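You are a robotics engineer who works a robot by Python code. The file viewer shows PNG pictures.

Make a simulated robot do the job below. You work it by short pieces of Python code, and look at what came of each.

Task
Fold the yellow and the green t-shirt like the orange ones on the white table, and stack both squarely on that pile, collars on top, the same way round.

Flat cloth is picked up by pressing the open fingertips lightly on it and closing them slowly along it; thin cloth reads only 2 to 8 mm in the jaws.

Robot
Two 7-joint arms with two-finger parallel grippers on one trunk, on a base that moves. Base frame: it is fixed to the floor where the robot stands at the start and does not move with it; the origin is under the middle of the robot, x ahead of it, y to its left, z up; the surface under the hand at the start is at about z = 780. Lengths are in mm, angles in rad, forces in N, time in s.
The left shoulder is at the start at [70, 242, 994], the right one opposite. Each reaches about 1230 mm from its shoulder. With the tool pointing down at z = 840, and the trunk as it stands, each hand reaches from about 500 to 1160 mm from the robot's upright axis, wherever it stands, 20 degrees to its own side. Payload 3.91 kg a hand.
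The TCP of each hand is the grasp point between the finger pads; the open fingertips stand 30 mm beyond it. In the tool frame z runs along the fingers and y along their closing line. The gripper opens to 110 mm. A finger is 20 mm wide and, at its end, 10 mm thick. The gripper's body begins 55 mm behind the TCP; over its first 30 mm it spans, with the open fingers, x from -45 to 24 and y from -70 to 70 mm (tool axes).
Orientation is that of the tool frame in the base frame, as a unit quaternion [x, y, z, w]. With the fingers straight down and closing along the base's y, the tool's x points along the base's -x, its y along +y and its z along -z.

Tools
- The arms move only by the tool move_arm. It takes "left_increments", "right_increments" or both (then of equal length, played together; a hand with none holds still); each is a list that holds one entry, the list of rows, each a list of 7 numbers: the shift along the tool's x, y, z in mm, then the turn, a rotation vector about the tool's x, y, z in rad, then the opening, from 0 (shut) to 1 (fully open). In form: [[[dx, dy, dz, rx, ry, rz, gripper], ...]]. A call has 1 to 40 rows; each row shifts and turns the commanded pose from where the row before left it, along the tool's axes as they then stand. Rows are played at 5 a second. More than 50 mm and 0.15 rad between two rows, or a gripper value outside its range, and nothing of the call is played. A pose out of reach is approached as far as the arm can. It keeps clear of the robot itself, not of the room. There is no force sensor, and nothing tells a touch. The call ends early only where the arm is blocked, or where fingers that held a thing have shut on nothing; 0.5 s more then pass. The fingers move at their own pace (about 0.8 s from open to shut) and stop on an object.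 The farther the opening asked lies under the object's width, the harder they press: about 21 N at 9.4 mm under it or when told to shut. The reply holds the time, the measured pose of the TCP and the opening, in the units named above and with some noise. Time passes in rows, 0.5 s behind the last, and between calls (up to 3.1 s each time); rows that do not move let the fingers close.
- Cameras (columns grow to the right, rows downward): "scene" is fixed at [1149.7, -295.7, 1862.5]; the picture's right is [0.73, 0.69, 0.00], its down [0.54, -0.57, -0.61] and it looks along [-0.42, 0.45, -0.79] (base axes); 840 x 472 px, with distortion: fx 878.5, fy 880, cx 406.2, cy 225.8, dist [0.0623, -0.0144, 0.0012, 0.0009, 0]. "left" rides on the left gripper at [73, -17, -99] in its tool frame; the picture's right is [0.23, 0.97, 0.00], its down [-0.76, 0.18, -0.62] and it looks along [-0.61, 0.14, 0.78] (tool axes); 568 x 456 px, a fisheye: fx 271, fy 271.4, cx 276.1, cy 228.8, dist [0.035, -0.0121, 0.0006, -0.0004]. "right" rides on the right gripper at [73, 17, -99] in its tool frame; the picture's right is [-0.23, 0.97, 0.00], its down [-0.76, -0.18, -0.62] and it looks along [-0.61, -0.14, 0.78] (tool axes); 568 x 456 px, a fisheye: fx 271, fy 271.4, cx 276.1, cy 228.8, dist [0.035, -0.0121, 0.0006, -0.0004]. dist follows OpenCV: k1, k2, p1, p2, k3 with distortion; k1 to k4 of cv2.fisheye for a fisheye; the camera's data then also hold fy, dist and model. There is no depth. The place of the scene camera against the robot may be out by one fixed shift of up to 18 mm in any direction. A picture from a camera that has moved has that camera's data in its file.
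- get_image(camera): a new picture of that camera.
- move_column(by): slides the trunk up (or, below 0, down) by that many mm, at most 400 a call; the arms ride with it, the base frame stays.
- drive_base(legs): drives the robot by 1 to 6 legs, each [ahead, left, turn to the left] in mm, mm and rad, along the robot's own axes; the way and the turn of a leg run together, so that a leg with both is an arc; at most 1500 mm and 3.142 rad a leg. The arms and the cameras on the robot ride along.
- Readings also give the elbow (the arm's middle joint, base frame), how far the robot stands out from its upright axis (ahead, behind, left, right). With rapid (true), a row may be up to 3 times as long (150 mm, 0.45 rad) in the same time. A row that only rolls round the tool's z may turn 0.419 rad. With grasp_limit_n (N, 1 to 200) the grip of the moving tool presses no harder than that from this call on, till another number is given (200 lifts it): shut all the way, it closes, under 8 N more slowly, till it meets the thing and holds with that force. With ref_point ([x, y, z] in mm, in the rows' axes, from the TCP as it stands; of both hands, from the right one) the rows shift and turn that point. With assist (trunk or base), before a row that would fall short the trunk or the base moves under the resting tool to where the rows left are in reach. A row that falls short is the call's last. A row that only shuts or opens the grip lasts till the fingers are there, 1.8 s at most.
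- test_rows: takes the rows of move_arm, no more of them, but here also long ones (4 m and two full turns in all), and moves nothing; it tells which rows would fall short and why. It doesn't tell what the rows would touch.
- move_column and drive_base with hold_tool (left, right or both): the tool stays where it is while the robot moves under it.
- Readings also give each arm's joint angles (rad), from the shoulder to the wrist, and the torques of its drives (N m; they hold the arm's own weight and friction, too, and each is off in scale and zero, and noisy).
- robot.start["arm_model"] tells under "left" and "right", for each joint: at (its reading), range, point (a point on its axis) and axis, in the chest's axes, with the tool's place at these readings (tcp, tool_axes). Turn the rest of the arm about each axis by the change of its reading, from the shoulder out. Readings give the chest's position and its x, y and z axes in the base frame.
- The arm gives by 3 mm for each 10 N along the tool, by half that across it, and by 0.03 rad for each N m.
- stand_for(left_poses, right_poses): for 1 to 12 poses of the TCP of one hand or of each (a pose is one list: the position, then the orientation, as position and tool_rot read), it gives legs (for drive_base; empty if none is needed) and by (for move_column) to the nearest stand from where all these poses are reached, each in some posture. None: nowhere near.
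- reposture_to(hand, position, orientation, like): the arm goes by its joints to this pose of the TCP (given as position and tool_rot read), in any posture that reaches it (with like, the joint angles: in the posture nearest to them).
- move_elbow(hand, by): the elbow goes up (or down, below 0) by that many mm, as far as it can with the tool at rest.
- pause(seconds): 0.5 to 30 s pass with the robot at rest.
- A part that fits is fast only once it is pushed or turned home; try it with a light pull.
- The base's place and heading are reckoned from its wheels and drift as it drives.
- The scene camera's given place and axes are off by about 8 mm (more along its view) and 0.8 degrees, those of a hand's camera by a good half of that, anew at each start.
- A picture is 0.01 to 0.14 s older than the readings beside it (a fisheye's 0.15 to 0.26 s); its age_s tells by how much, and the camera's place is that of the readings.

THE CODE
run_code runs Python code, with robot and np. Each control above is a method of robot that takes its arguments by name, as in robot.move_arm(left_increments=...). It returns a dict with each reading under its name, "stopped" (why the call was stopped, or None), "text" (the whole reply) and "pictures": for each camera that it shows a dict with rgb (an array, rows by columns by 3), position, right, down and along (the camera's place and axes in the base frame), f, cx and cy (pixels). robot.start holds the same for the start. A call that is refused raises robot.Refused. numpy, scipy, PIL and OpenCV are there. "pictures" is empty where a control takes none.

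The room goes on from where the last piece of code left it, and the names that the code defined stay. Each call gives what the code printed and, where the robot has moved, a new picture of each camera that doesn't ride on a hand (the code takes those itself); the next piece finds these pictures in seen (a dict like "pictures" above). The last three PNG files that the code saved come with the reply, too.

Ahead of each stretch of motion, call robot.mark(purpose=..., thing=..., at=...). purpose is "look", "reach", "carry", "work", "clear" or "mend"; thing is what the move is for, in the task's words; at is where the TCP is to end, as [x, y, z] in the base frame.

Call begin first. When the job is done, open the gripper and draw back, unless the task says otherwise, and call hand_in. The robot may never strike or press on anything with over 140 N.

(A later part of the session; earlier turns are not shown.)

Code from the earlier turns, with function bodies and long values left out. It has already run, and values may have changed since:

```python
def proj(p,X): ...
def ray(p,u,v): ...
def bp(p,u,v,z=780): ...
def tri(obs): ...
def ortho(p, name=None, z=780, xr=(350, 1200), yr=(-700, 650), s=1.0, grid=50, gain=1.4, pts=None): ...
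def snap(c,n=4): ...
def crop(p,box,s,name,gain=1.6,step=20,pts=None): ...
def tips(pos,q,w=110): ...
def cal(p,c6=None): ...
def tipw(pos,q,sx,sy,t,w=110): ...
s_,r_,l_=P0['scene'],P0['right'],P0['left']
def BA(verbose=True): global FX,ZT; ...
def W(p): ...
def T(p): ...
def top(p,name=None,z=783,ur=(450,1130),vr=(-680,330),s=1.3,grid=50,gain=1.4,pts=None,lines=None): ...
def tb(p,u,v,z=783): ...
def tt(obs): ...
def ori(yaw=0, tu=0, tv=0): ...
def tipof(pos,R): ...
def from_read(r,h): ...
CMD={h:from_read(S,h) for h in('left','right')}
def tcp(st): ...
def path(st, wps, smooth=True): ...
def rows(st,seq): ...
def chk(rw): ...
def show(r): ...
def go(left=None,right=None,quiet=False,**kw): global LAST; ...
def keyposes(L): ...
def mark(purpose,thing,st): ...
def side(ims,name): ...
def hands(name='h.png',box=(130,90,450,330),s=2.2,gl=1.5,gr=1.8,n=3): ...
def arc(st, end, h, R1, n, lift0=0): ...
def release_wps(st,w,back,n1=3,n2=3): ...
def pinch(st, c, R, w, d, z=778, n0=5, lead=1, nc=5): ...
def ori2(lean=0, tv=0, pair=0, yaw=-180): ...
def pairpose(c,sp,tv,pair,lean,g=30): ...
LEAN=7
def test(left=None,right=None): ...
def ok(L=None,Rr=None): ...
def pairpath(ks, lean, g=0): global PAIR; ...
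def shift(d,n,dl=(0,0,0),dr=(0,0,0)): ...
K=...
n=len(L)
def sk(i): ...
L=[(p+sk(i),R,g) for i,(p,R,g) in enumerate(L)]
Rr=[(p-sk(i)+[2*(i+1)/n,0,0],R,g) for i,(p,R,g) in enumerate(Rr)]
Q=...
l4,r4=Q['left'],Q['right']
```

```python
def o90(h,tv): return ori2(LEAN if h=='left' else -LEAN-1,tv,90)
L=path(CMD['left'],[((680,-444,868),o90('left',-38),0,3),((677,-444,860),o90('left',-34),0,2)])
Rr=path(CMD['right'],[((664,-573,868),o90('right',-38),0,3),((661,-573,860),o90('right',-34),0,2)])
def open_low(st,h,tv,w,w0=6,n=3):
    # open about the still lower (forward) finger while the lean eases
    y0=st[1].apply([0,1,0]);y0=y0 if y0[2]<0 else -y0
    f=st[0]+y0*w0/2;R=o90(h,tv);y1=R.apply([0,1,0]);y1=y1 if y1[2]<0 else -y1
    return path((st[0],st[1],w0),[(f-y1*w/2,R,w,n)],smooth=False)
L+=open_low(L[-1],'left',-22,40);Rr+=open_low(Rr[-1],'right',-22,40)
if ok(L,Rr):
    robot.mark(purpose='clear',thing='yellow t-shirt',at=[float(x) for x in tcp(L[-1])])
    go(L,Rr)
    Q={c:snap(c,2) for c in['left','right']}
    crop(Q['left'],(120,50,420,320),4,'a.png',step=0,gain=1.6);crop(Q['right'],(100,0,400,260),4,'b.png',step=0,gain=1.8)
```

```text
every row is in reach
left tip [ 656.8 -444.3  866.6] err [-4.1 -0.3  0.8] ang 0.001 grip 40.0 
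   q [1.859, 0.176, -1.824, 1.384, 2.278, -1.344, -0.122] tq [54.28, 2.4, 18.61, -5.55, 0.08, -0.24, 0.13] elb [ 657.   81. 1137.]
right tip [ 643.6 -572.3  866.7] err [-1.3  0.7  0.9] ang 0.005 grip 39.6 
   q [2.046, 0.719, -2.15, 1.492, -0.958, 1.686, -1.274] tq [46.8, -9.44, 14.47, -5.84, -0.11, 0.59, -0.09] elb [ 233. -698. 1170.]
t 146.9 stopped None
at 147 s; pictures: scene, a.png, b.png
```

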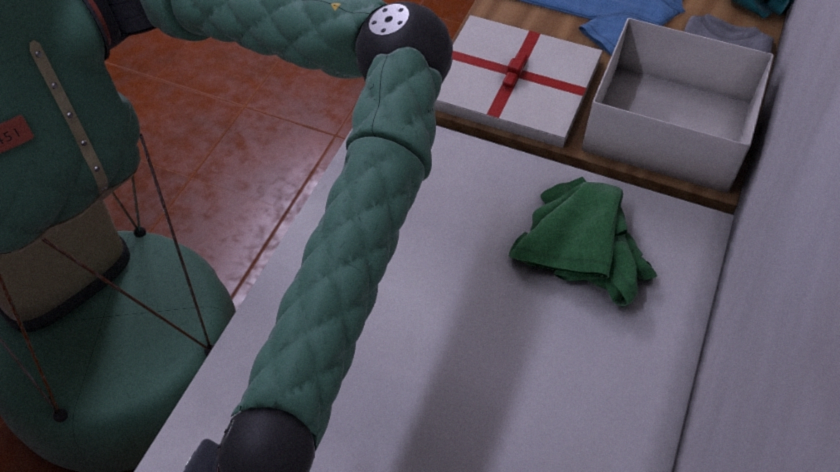

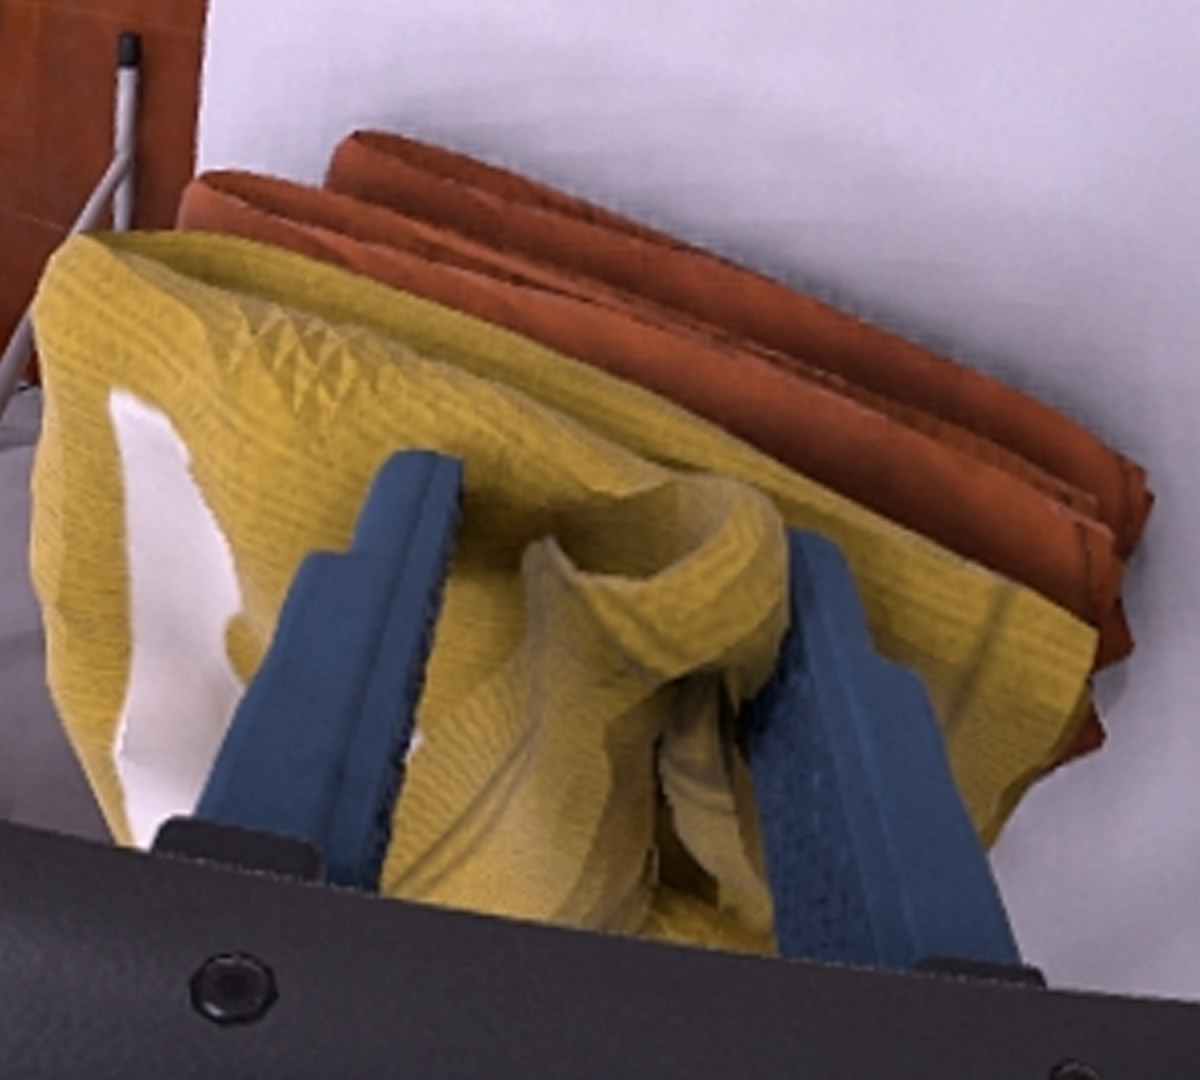

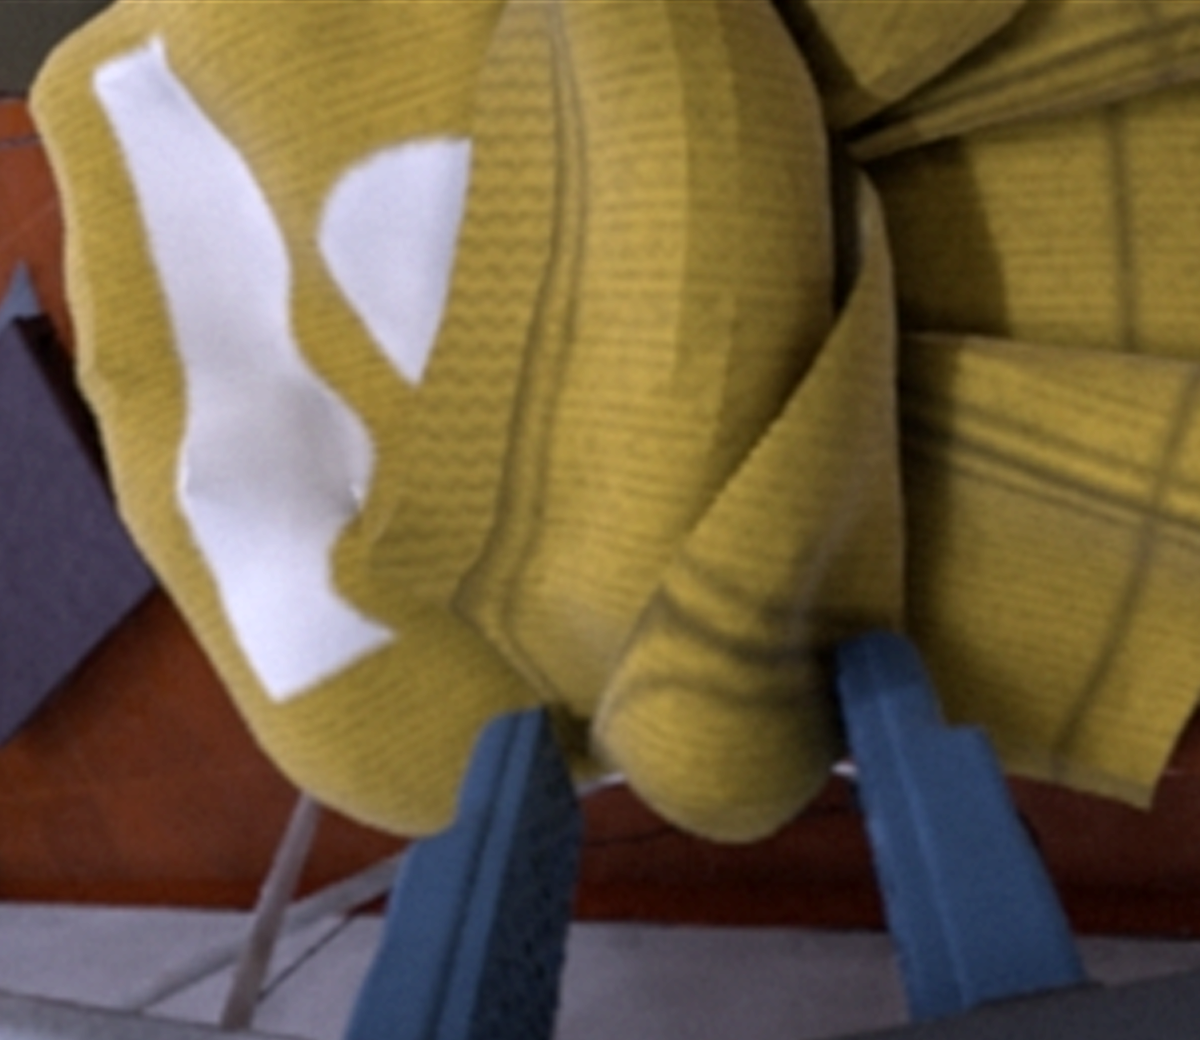

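```python
L=path(CMD['left'],[((664,-447,861),o90('left',-4),56,3),((700,-449,868),o90('left',-10),56,3),((745,-449,872),o90('left',-15),56,3),((772,-449,870),o90('left',-15),56,2)])
Rr=path(CMD['right'],[((640,-569,861),o90('right',-4),60,3),((682,-566,868),o90('right',-10),60,3),((735,-566,872),o90('right',-15),56,3),((770,-566,870),o90('right',-15),56,2)])
if ok(L,Rr):
    mark('work','yellow t-shirt',L[-1])
    go(L,Rr)
    Q={c:snap(c,2) for c in['left','right']}
    crop(Q['left'],(40,30,400,320),3.3,'a.png',step=0,gain=1.6);crop(Q['right'],(20,0,400,300),3.3,'b.png',step=0,gain=1.8)
```

```text
every row is in reach
left tip [ 769.5 -448.8  871. ] err [-2.5  0.2  1. ] ang 0.005 grip 55.6 
   q [1.857, 0.127, -1.866, 1.147, 2.211, -1.41, -0.286] tq [56.81, 2.37, 16.91, -5.93, -0.03, -0.33, 0.01] elb [ 651.   56. 1135.]
right tip [ 768.8 -565.4  870.8] err [-1.2  0.6  0.8] ang 0.004 grip 56.8 
   q [1.951, 0.545, -2.084, 1.189, -0.972, 1.646, -1.381] tq [54.39, -4.65, 11.9, -6.79, -0.07, 0.46, -0.04] elb [ 320. -644. 1154.]
t 150.3 stopped None
at 150 s; pictures: scene, a.png, b.png
```

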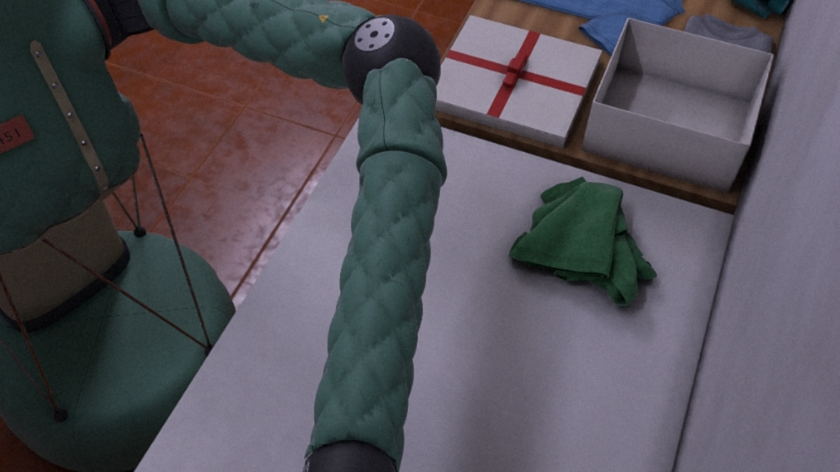

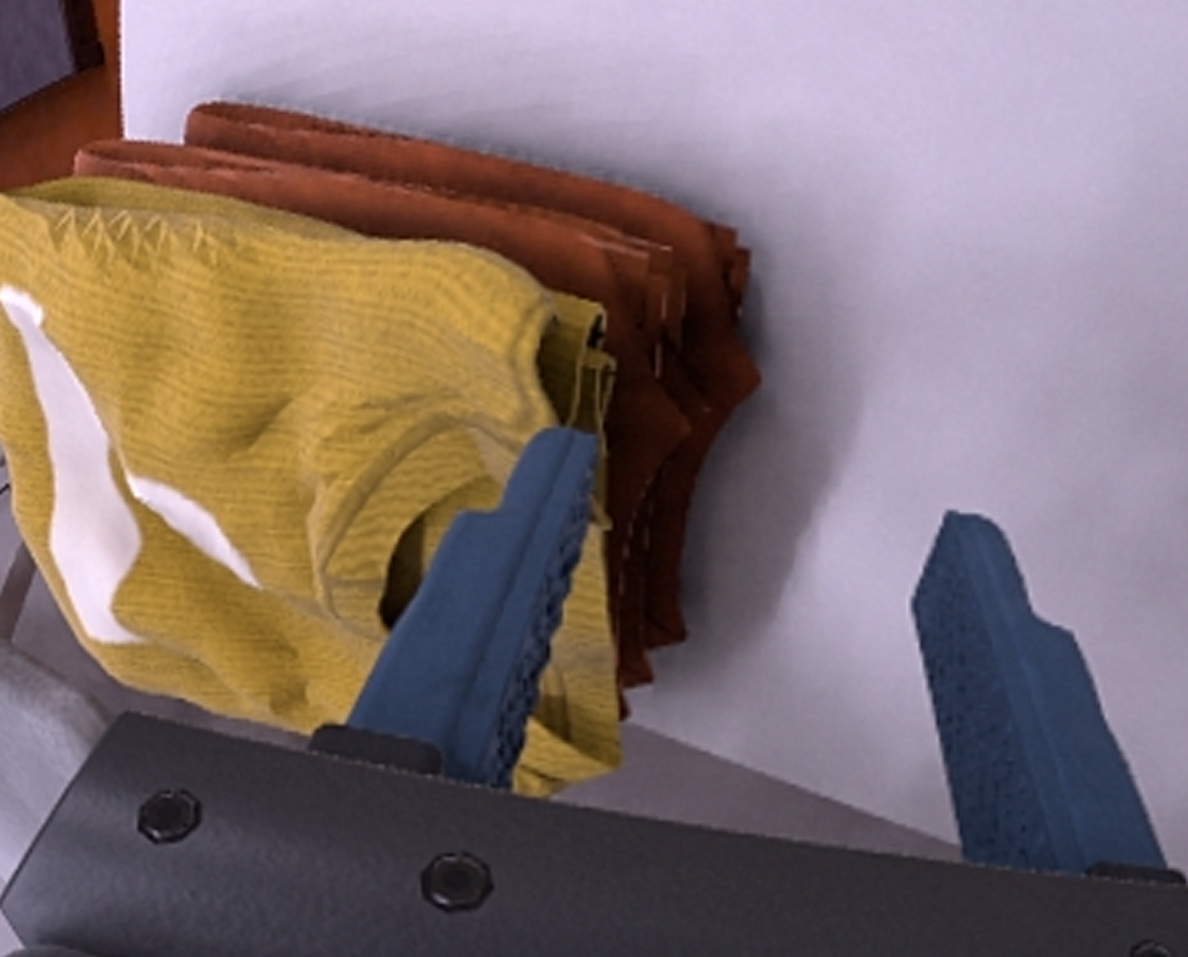

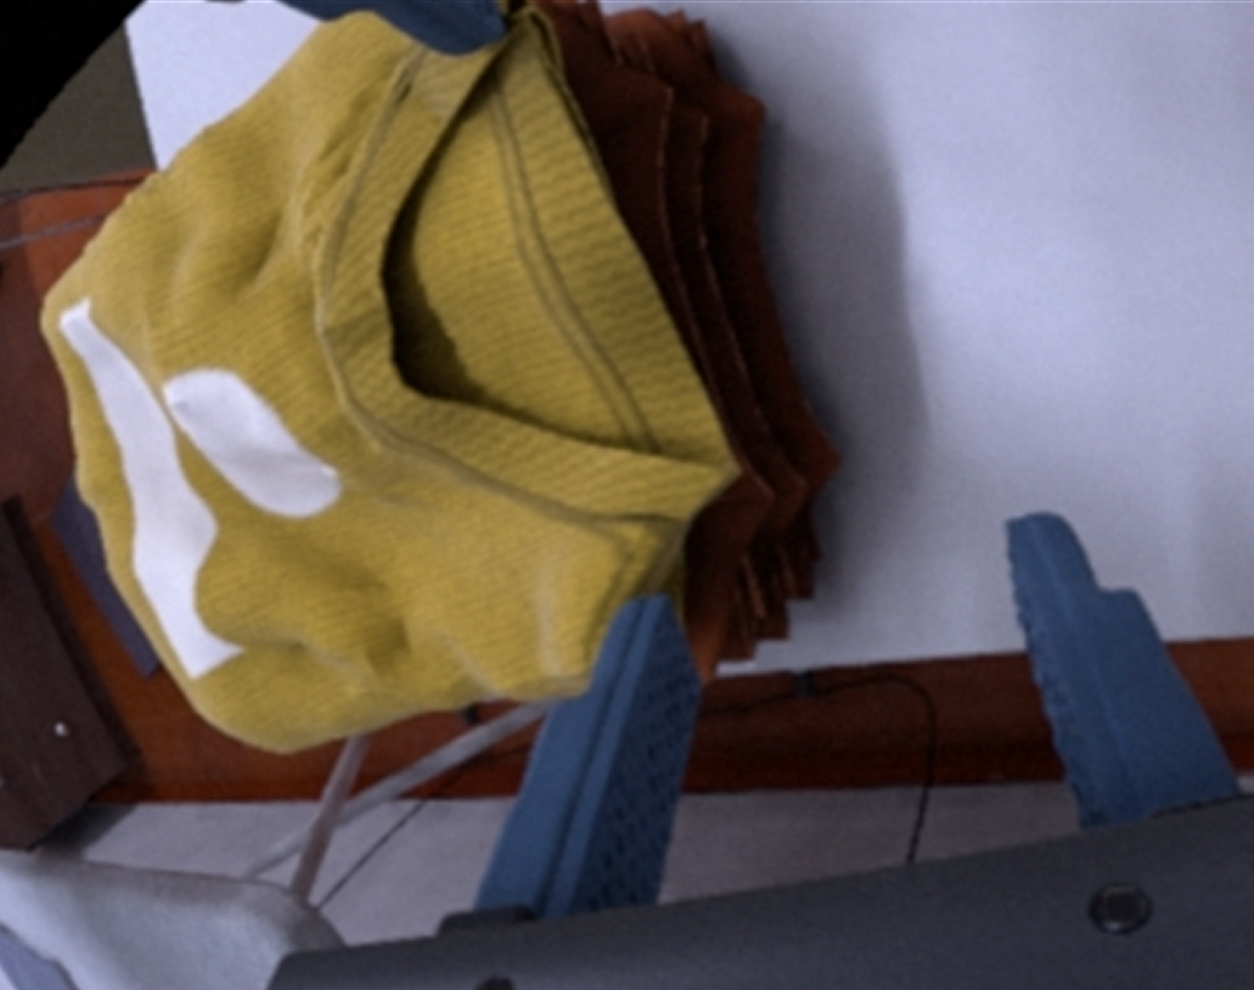

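```python
L=path(CMD['left'],[((780,-440,905),o90('left',-12),56,2),((760,-300,1010),ori(-90),70,6)])
Rr=path(CMD['right'],[((778,-565,905),o90('right',-12),56,2),((680,-490,1040),ori(-90),100,6)])
if ok(L,Rr):
    mark('clear','yellow t-shirt',Rr[-1])
    go(L,Rr)
    Q={c:snap(c,4) for c in['left','right']}
    crop(Q['left'],(120,100,380,320),4,'a.png',step=20,gain=1.6);crop(Q['right'],(170,20,400,240),4.5,'b.png',step=20,gain=1.8)
    side([top(Q[h],None,z=865,ur=(480,830),vr=(-640,-380),s=2.6,gain=1.7,grid=20) for h in('left','right')],'c.png')
```

```text
every row is in reach
left tip [ 755.8 -298.7 1012.1] err [-4.2  1.3  2.1] ang 0.004 grip 69.7 
   q [2.135, 0.349, -1.918, 1.497, 2.1, -1.484, -0.188] tq [50.21, 0.3, 17.63, -8.36, -0.33, -0.25, -0.01] elb [ 620.  193. 1262.]
right tip [ 677.7 -488.1 1043. ] err [-2.3  1.9  3. ] ang 0.004 grip 99.7 
   q [2.271, 0.684, -2.056, 1.616, -1.056, 1.539, -1.127] tq [41.37, -11.25, 13.67, -8.75, -0.2, 0.26, -0.18] elb [ 200. -669. 1264.]
t 153.2 stopped None
at 153 s; pictures: scene, a.png, b.png, c.png
```

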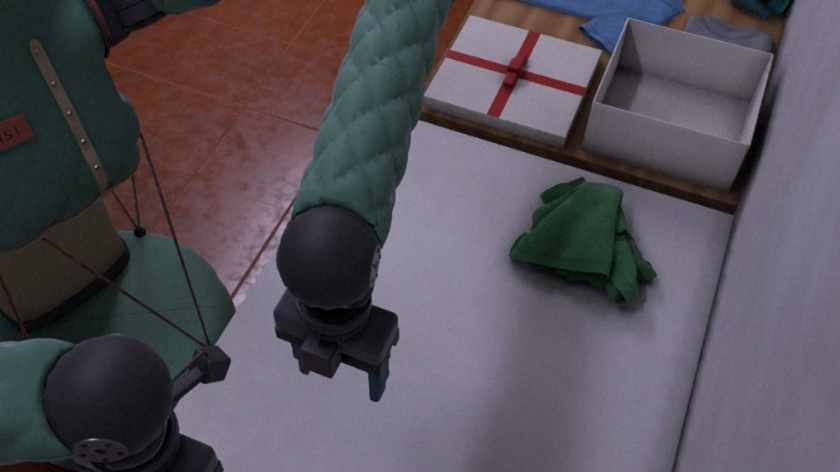

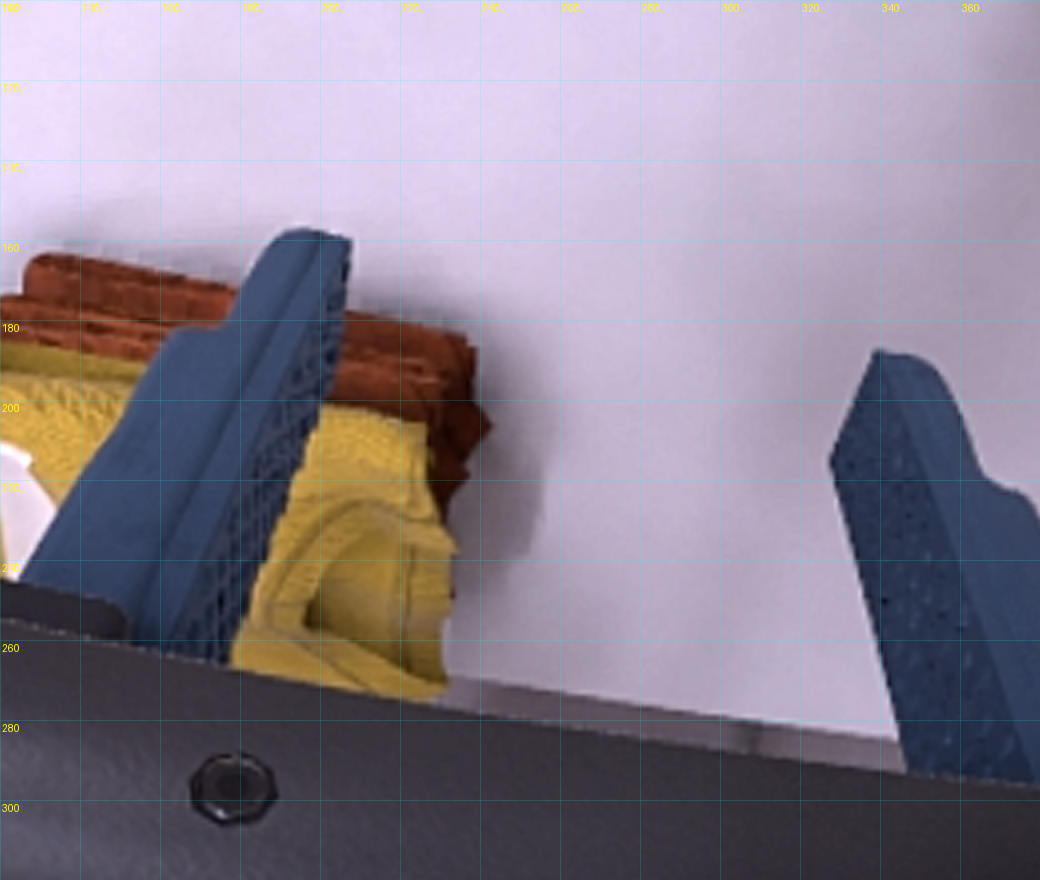

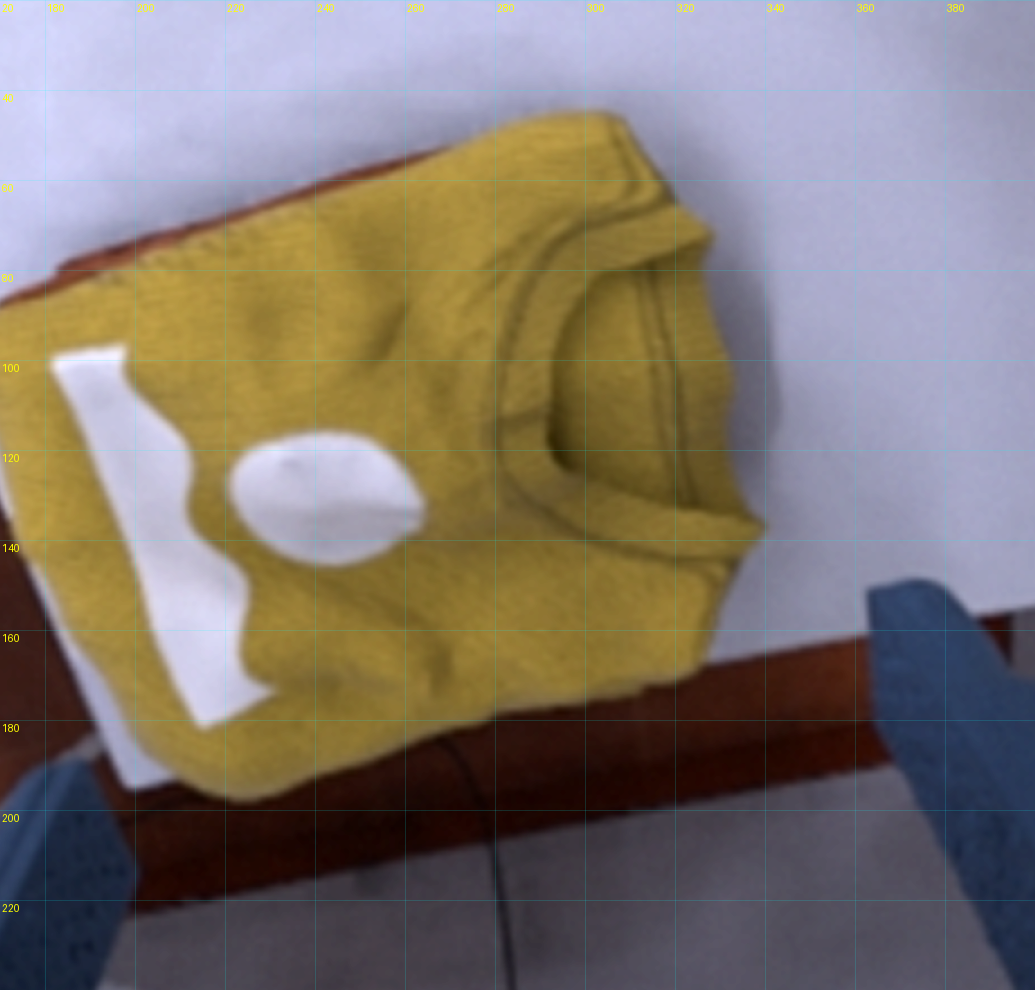

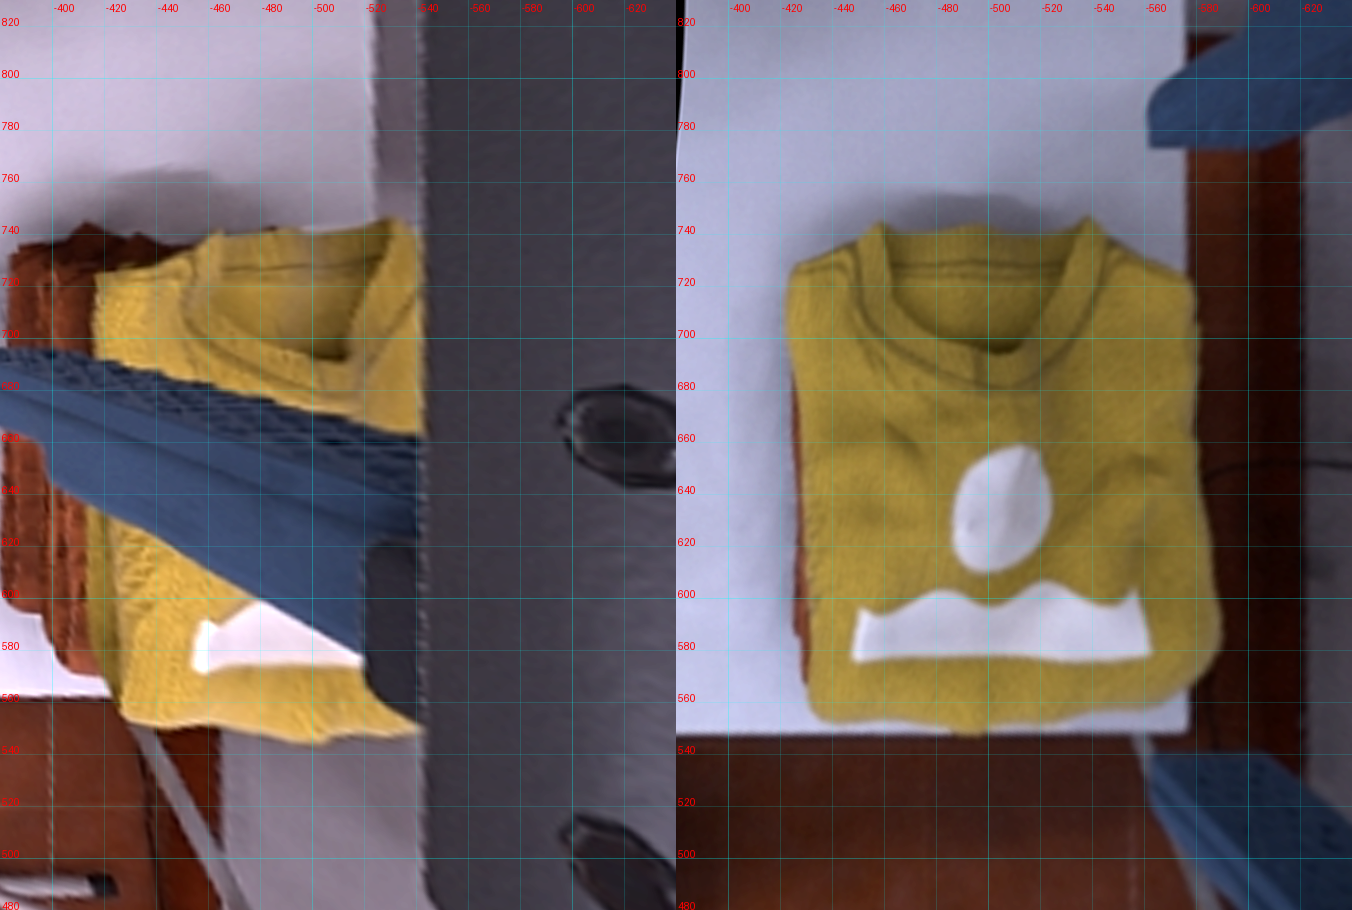

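```python
L=path(CMD['left'],[((900,-20,990),ori(-110),60,7),((985,130,935),ori(-150),40,6)])
Rr=path(CMD['right'],[((720,-200,1010),ori(-60),70,7),((770,70,930),ori(-10),40,7)])
if ok(L,Rr):
    robot.mark(purpose='reach',thing='green t-shirt',at=[float(x) for x in W((965,110,850))])
    go(L,Rr)
    G={c:snap(c,6) for c in['left','right','scene']}
    crop(G['left'],(80,20,500,320),3.2,'a.png',step=20,gain=2.3);crop(G['right'],(120,20,500,320),3.2,'b.png',step=20,gain=2.8)
```

```text
every row is in reach
Traceback (most recent call last):
  File "code57", line 6, in <module>
    go(L,Rr)
    ~~^^^^^^
  File "code8", line 49, in go
    assert m[0]<=50*k and m[1]<=0.15*k,(h,m)
           ^^^^^^^^^^^^^^^^^^^^^^^^^^^
AssertionError: ('left', (np.float64(52.3), np.float64(0.116)))
at 153 s; pictures: scene
```

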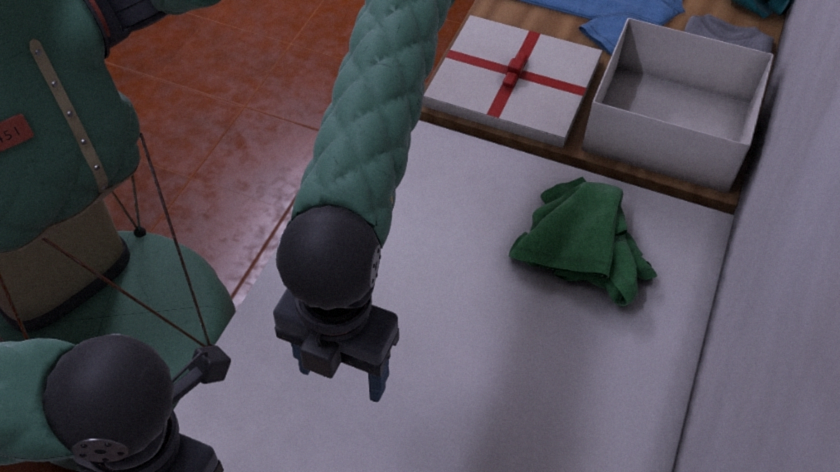

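```python
L=path(CMD['left'],[((800,-20,1000),ori(-90),60,8),((835,190,935),ori(-80),40,7)])
Rr=path(CMD['right'],[((850,-230,1020),ori(-130),70,8),((950,-10,930),ori(-180,0,-20),40,7)])
print(chk(rows(CMD['left'],L)),chk(rows(CMD['right'],Rr)))
if ok(L,Rr):
    robot.mark(purpose='reach',thing='green t-shirt',at=[float(x) for x in W((965,100,850))])
    go(L,Rr)
    G={c:snap(c,6) for c in['left','right','scene']}
    crop(G['left'],(180,0,568,300),3.4,'a.png',step=20,gain=2.3);crop(G['right'],(0,20,380,320),3.4,'b.png',step=20,gain=2.8)
```

```text
(np.float64(37.7), np.float64(0.025)) (np.float64(41.1), np.float64(0.134))
every row is in reach
left tip [833.4 189.2 936.5] err [-1.6 -0.8  1.5] ang 0.008 grip 39.8 
   q [2.26, 1.138, -2.107, 1.831, 1.852, -1.593, -0.431] tq [33.48, -21.17, 19.53, -4.46, -0.25, -0.41, 0.09] elb [ 510.  580. 1141.]
right tip [949.1 -10.6 931.8] err [-0.9 -0.6  1.8] ang 0.002 grip 39.9 
   q [1.97, -0.166, -2.068, 0.838, -0.586, 1.286, 0.447] tq [55.04, 9.83, 10.07, -10.27, -0.13, 0.1, -0.06] elb [ 487. -307. 1183.]
t 157.7 stopped None
at 158 s; pictures: scene, a.png, b.png
```

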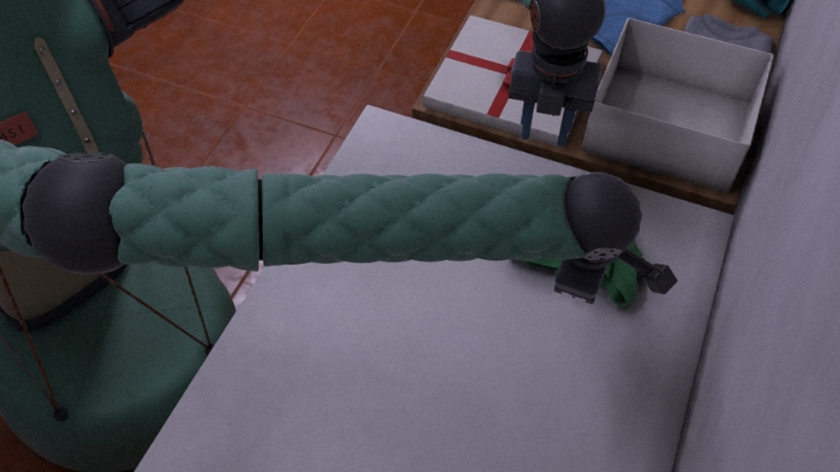

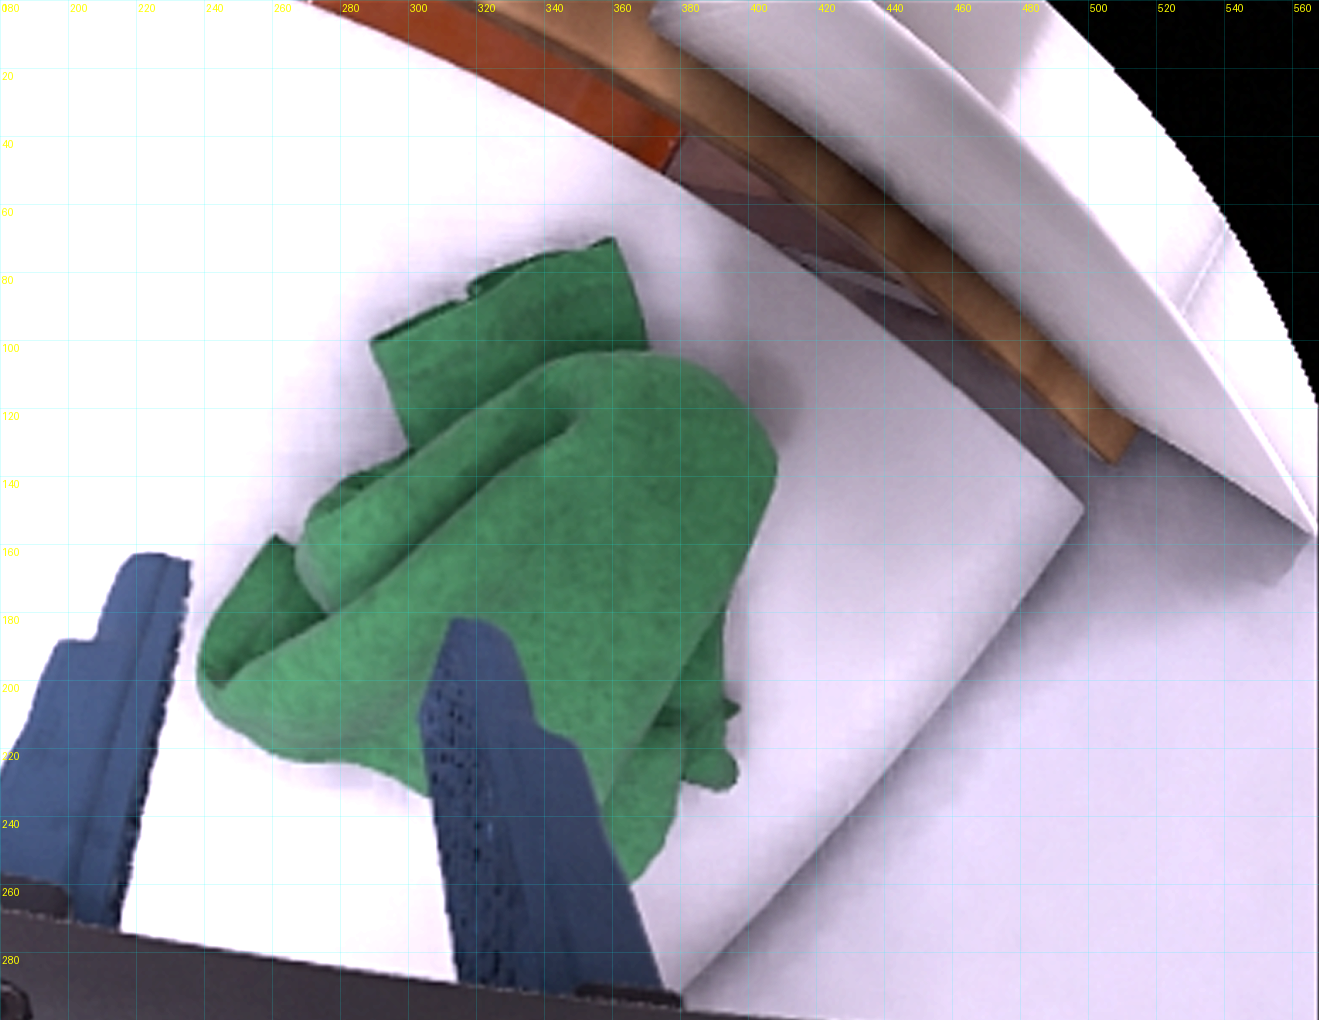

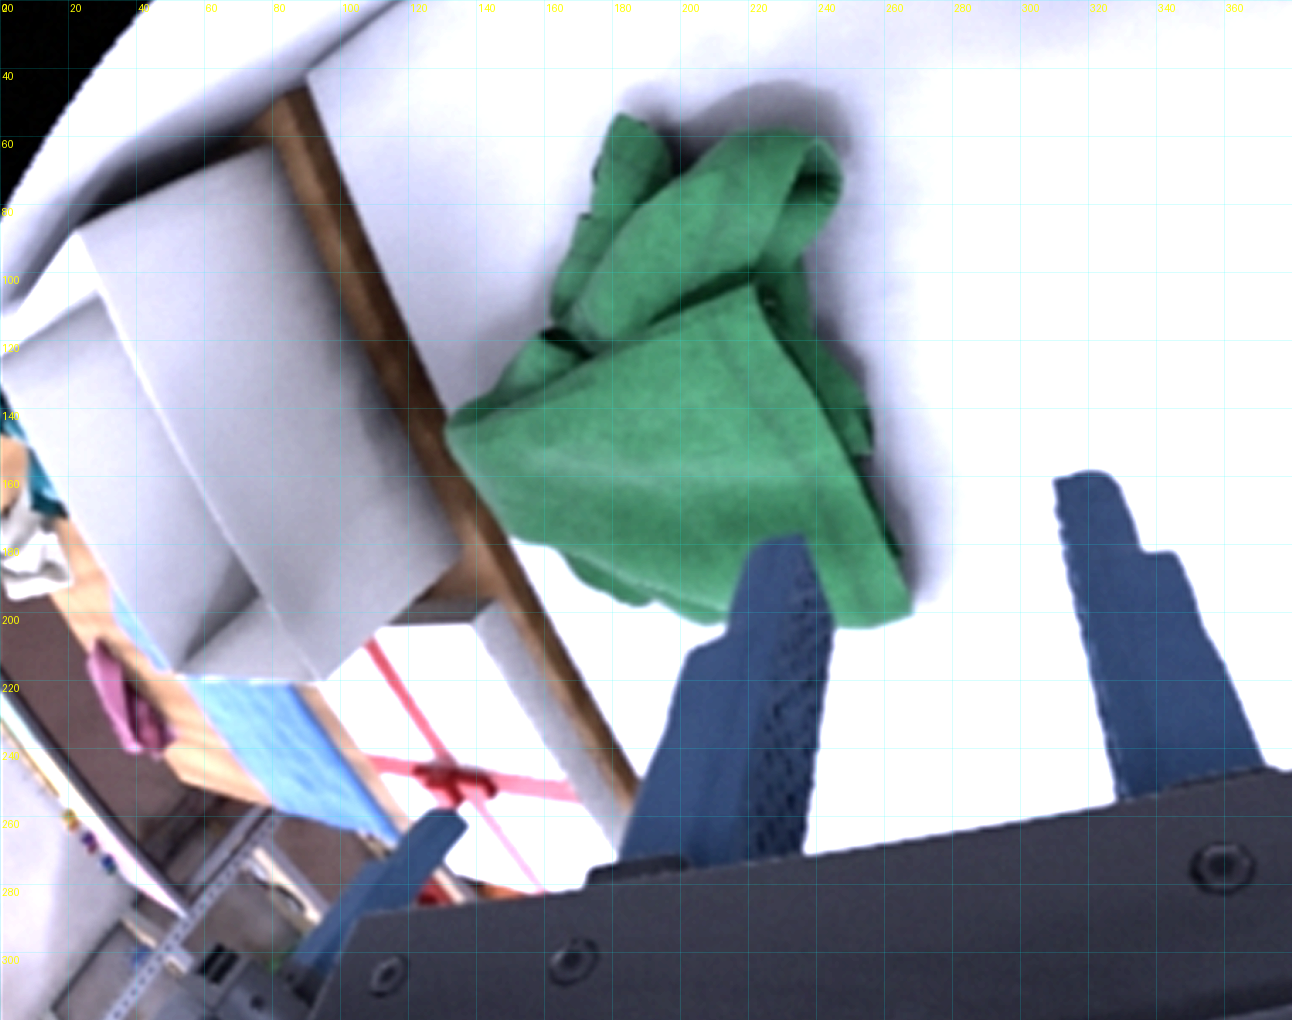

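```python
gl,gr=G['left'],G['right']
def enh(p,box,s,name=None,step=10):
    q=dict(p);g=p['rgb'][...,1].astype(float);m=(p['rgb'][...,1].astype(float)>1.25*p['rgb'][...,0])
    x0,y0,x1,y1=box;mm=m[y0:y1,x0:x1];v=g[y0:y1,x0:x1][mm];lo,hi=np.percentile(v,[1,99.5])
    e=np.clip((g-lo)/(hi-lo),0,1)*255;q['rgb']=np.stack([e*0.8,e,e*0.8],-1).astype(np.uint8)
    return crop(q,box,s,name,gain=1,step=step)
enh(gr,(120,40,280,215),6.5,'a.png');enh(gl,(230,60,410,240),6,'b.png');enh(s_,(500,170,665,315),7,'c.png')
print('Ha',tt([(s_,607.5,277),(gr,222,103.5),(r_,524,189.5)]))
print('Hb',tt([(s_,525.5,231.3),(gl,260.8,157.2),(l_,144.3,105.5)]))
print('curl',tt([(s_,508.5,255),(gr,268.5,200),(r_,511.5,128)]))
print('sleeve',tt([(s_,581.5,176.5),(gl,360.5,69.7),(l_,242,123.5)]),tt([(s_,540,195.5),(gl,289,100.5),(l_,191.5,95.5)]))
print('back',tt([(s_,622,190),(gr,131,147),(gl,408,137)]))
print('loop',tt([(s_,623,305),(gr,243,63),(r_,513,202)]))
```

```text
Ha (array([975.7,  84.4, 812.5]), array([1.6, 0.8, 0.8]))
Hb (array([839.4, 139. , 781. ]), array([0.6, 0.5, 0.6]))
curl (array([830.9,  84.7, 781.4]), array([1.7, 1.1, 0.7]))
sleeve (array([889. , 270.6, 789.7]), array([0.9, 1.1, 0.3])) (array([840.3, 210.8, 786.2]), array([0.8, 0.7, 0.2]))
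back (array([954.1, 237.5, 824.5]), array([1.3, 1.2, 0.4]))
loop (array([1008.6,   56.7,  799.9]), array([2.2, 0.9, 2.7]))
at 158 s; pictures: a.png, b.png, c.png
```

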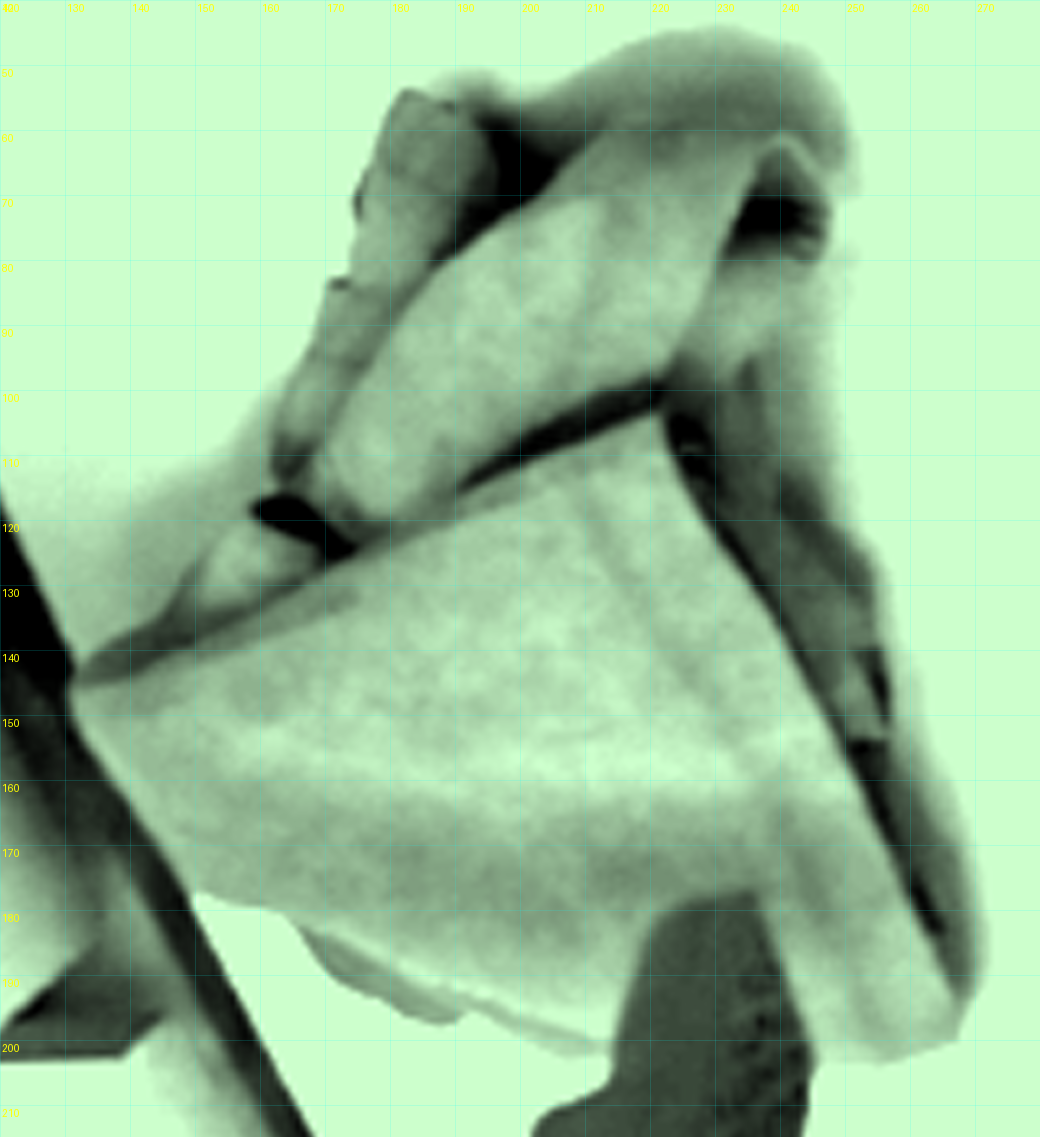

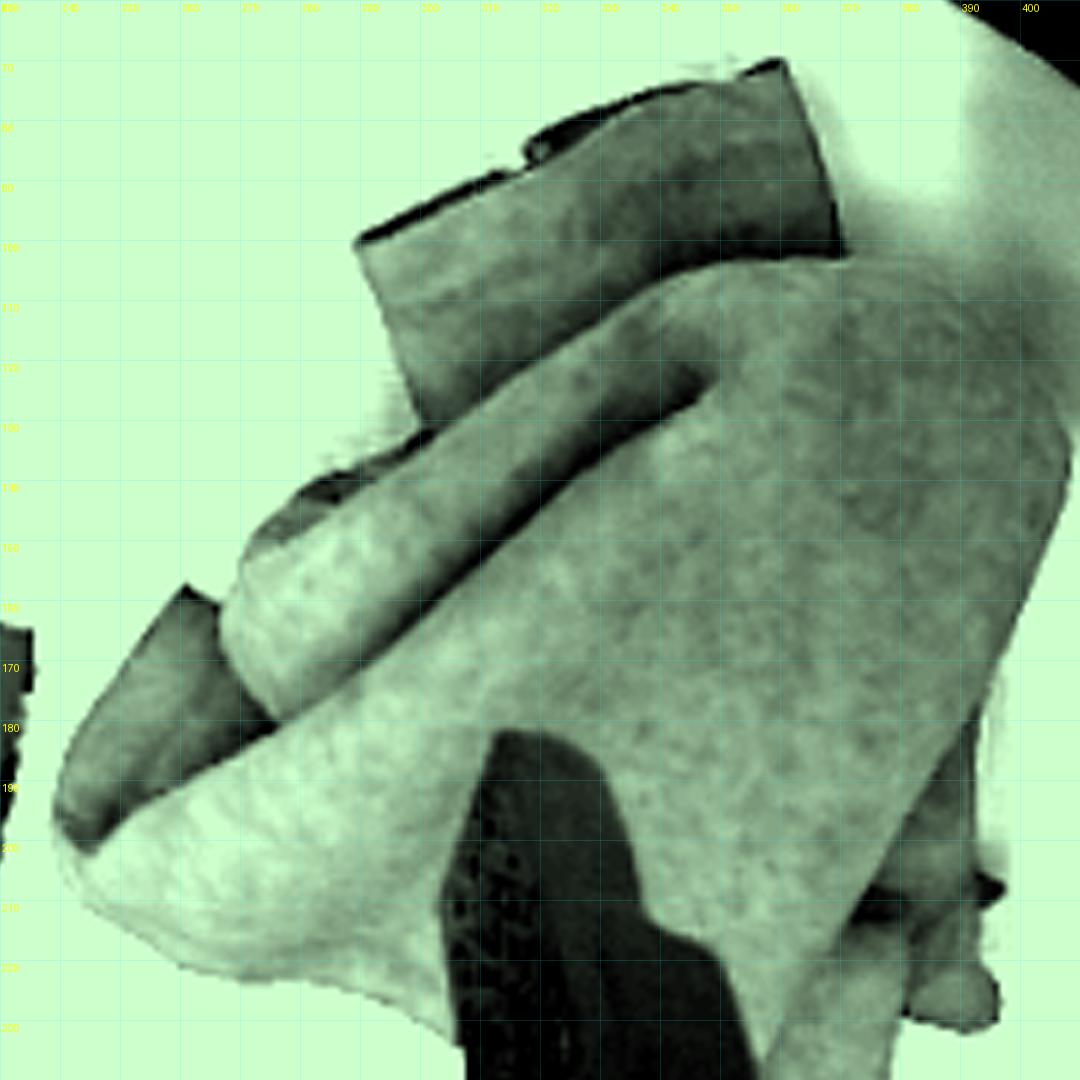

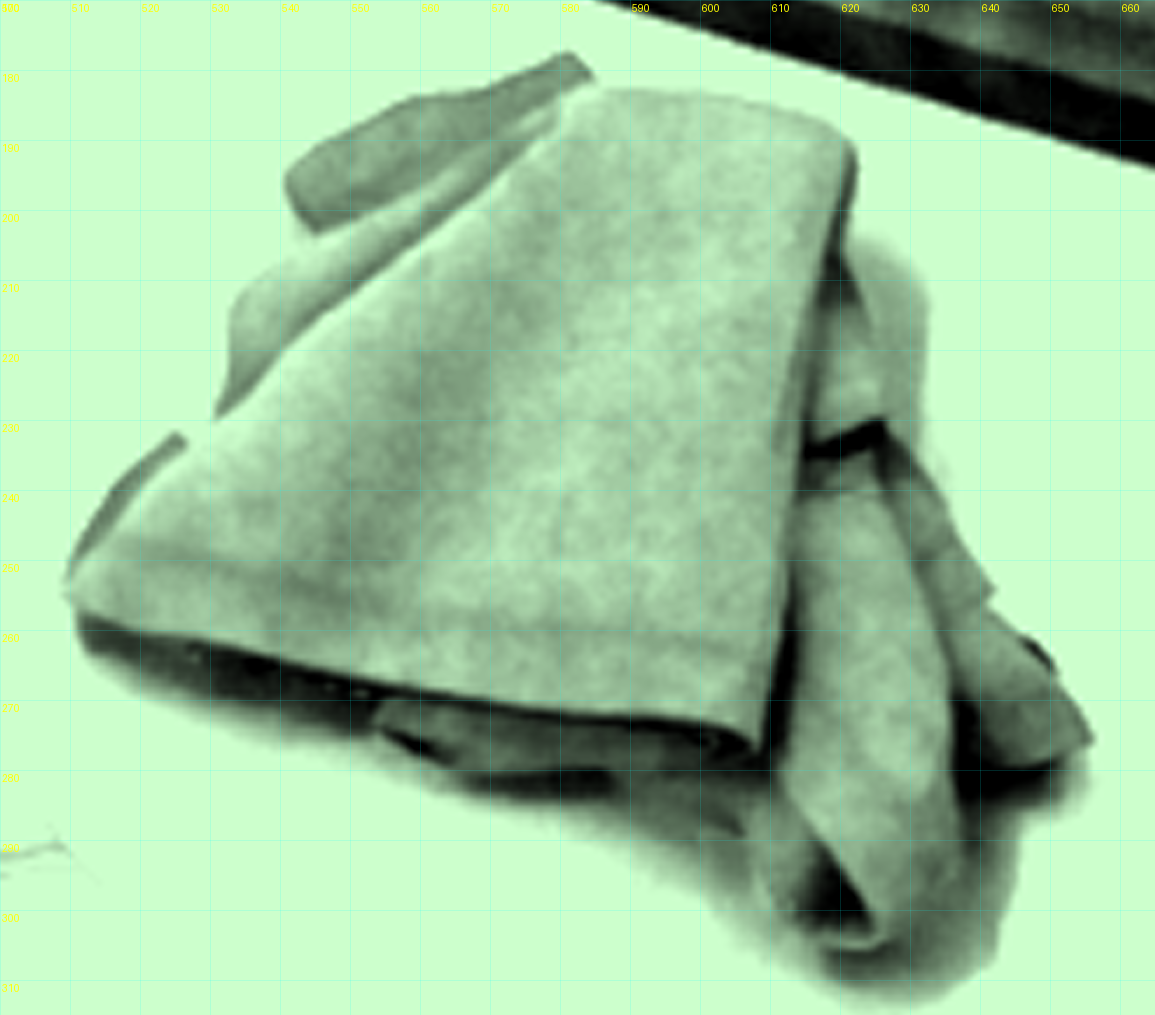

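```python
print('under piece',tt([(s_,553.5,274.3),(gr,256.3,154)]))
def genh(p):
    q=dict(p);g=p['rgb'][...,1].astype(float);m=(g>1.3*p['rgb'][...,0])&(g>1.15*p['rgb'][...,2]);hi=np.percentile(g[m],99)
    q['rgb']=np.clip(p['rgb']*(200/hi),0,255).astype(np.uint8);return q
ims=[]
for z in (795,815):
    side([top(genh(p),None,z=z,ur=(880,1050),vr=(30,180),s=4.2,grid=20,gain=1.15) for p in(s_,gr)],f'z{z}.png')
crop(genh(s_),(560,245,650,315),12,'c.png',gain=1.5,step=10)
```

```text
under piece (array([902.3,  78. , 785.2]), array([1.1, 1.1]))
at 158 s; pictures: z795.png, z815.png, c.png
```

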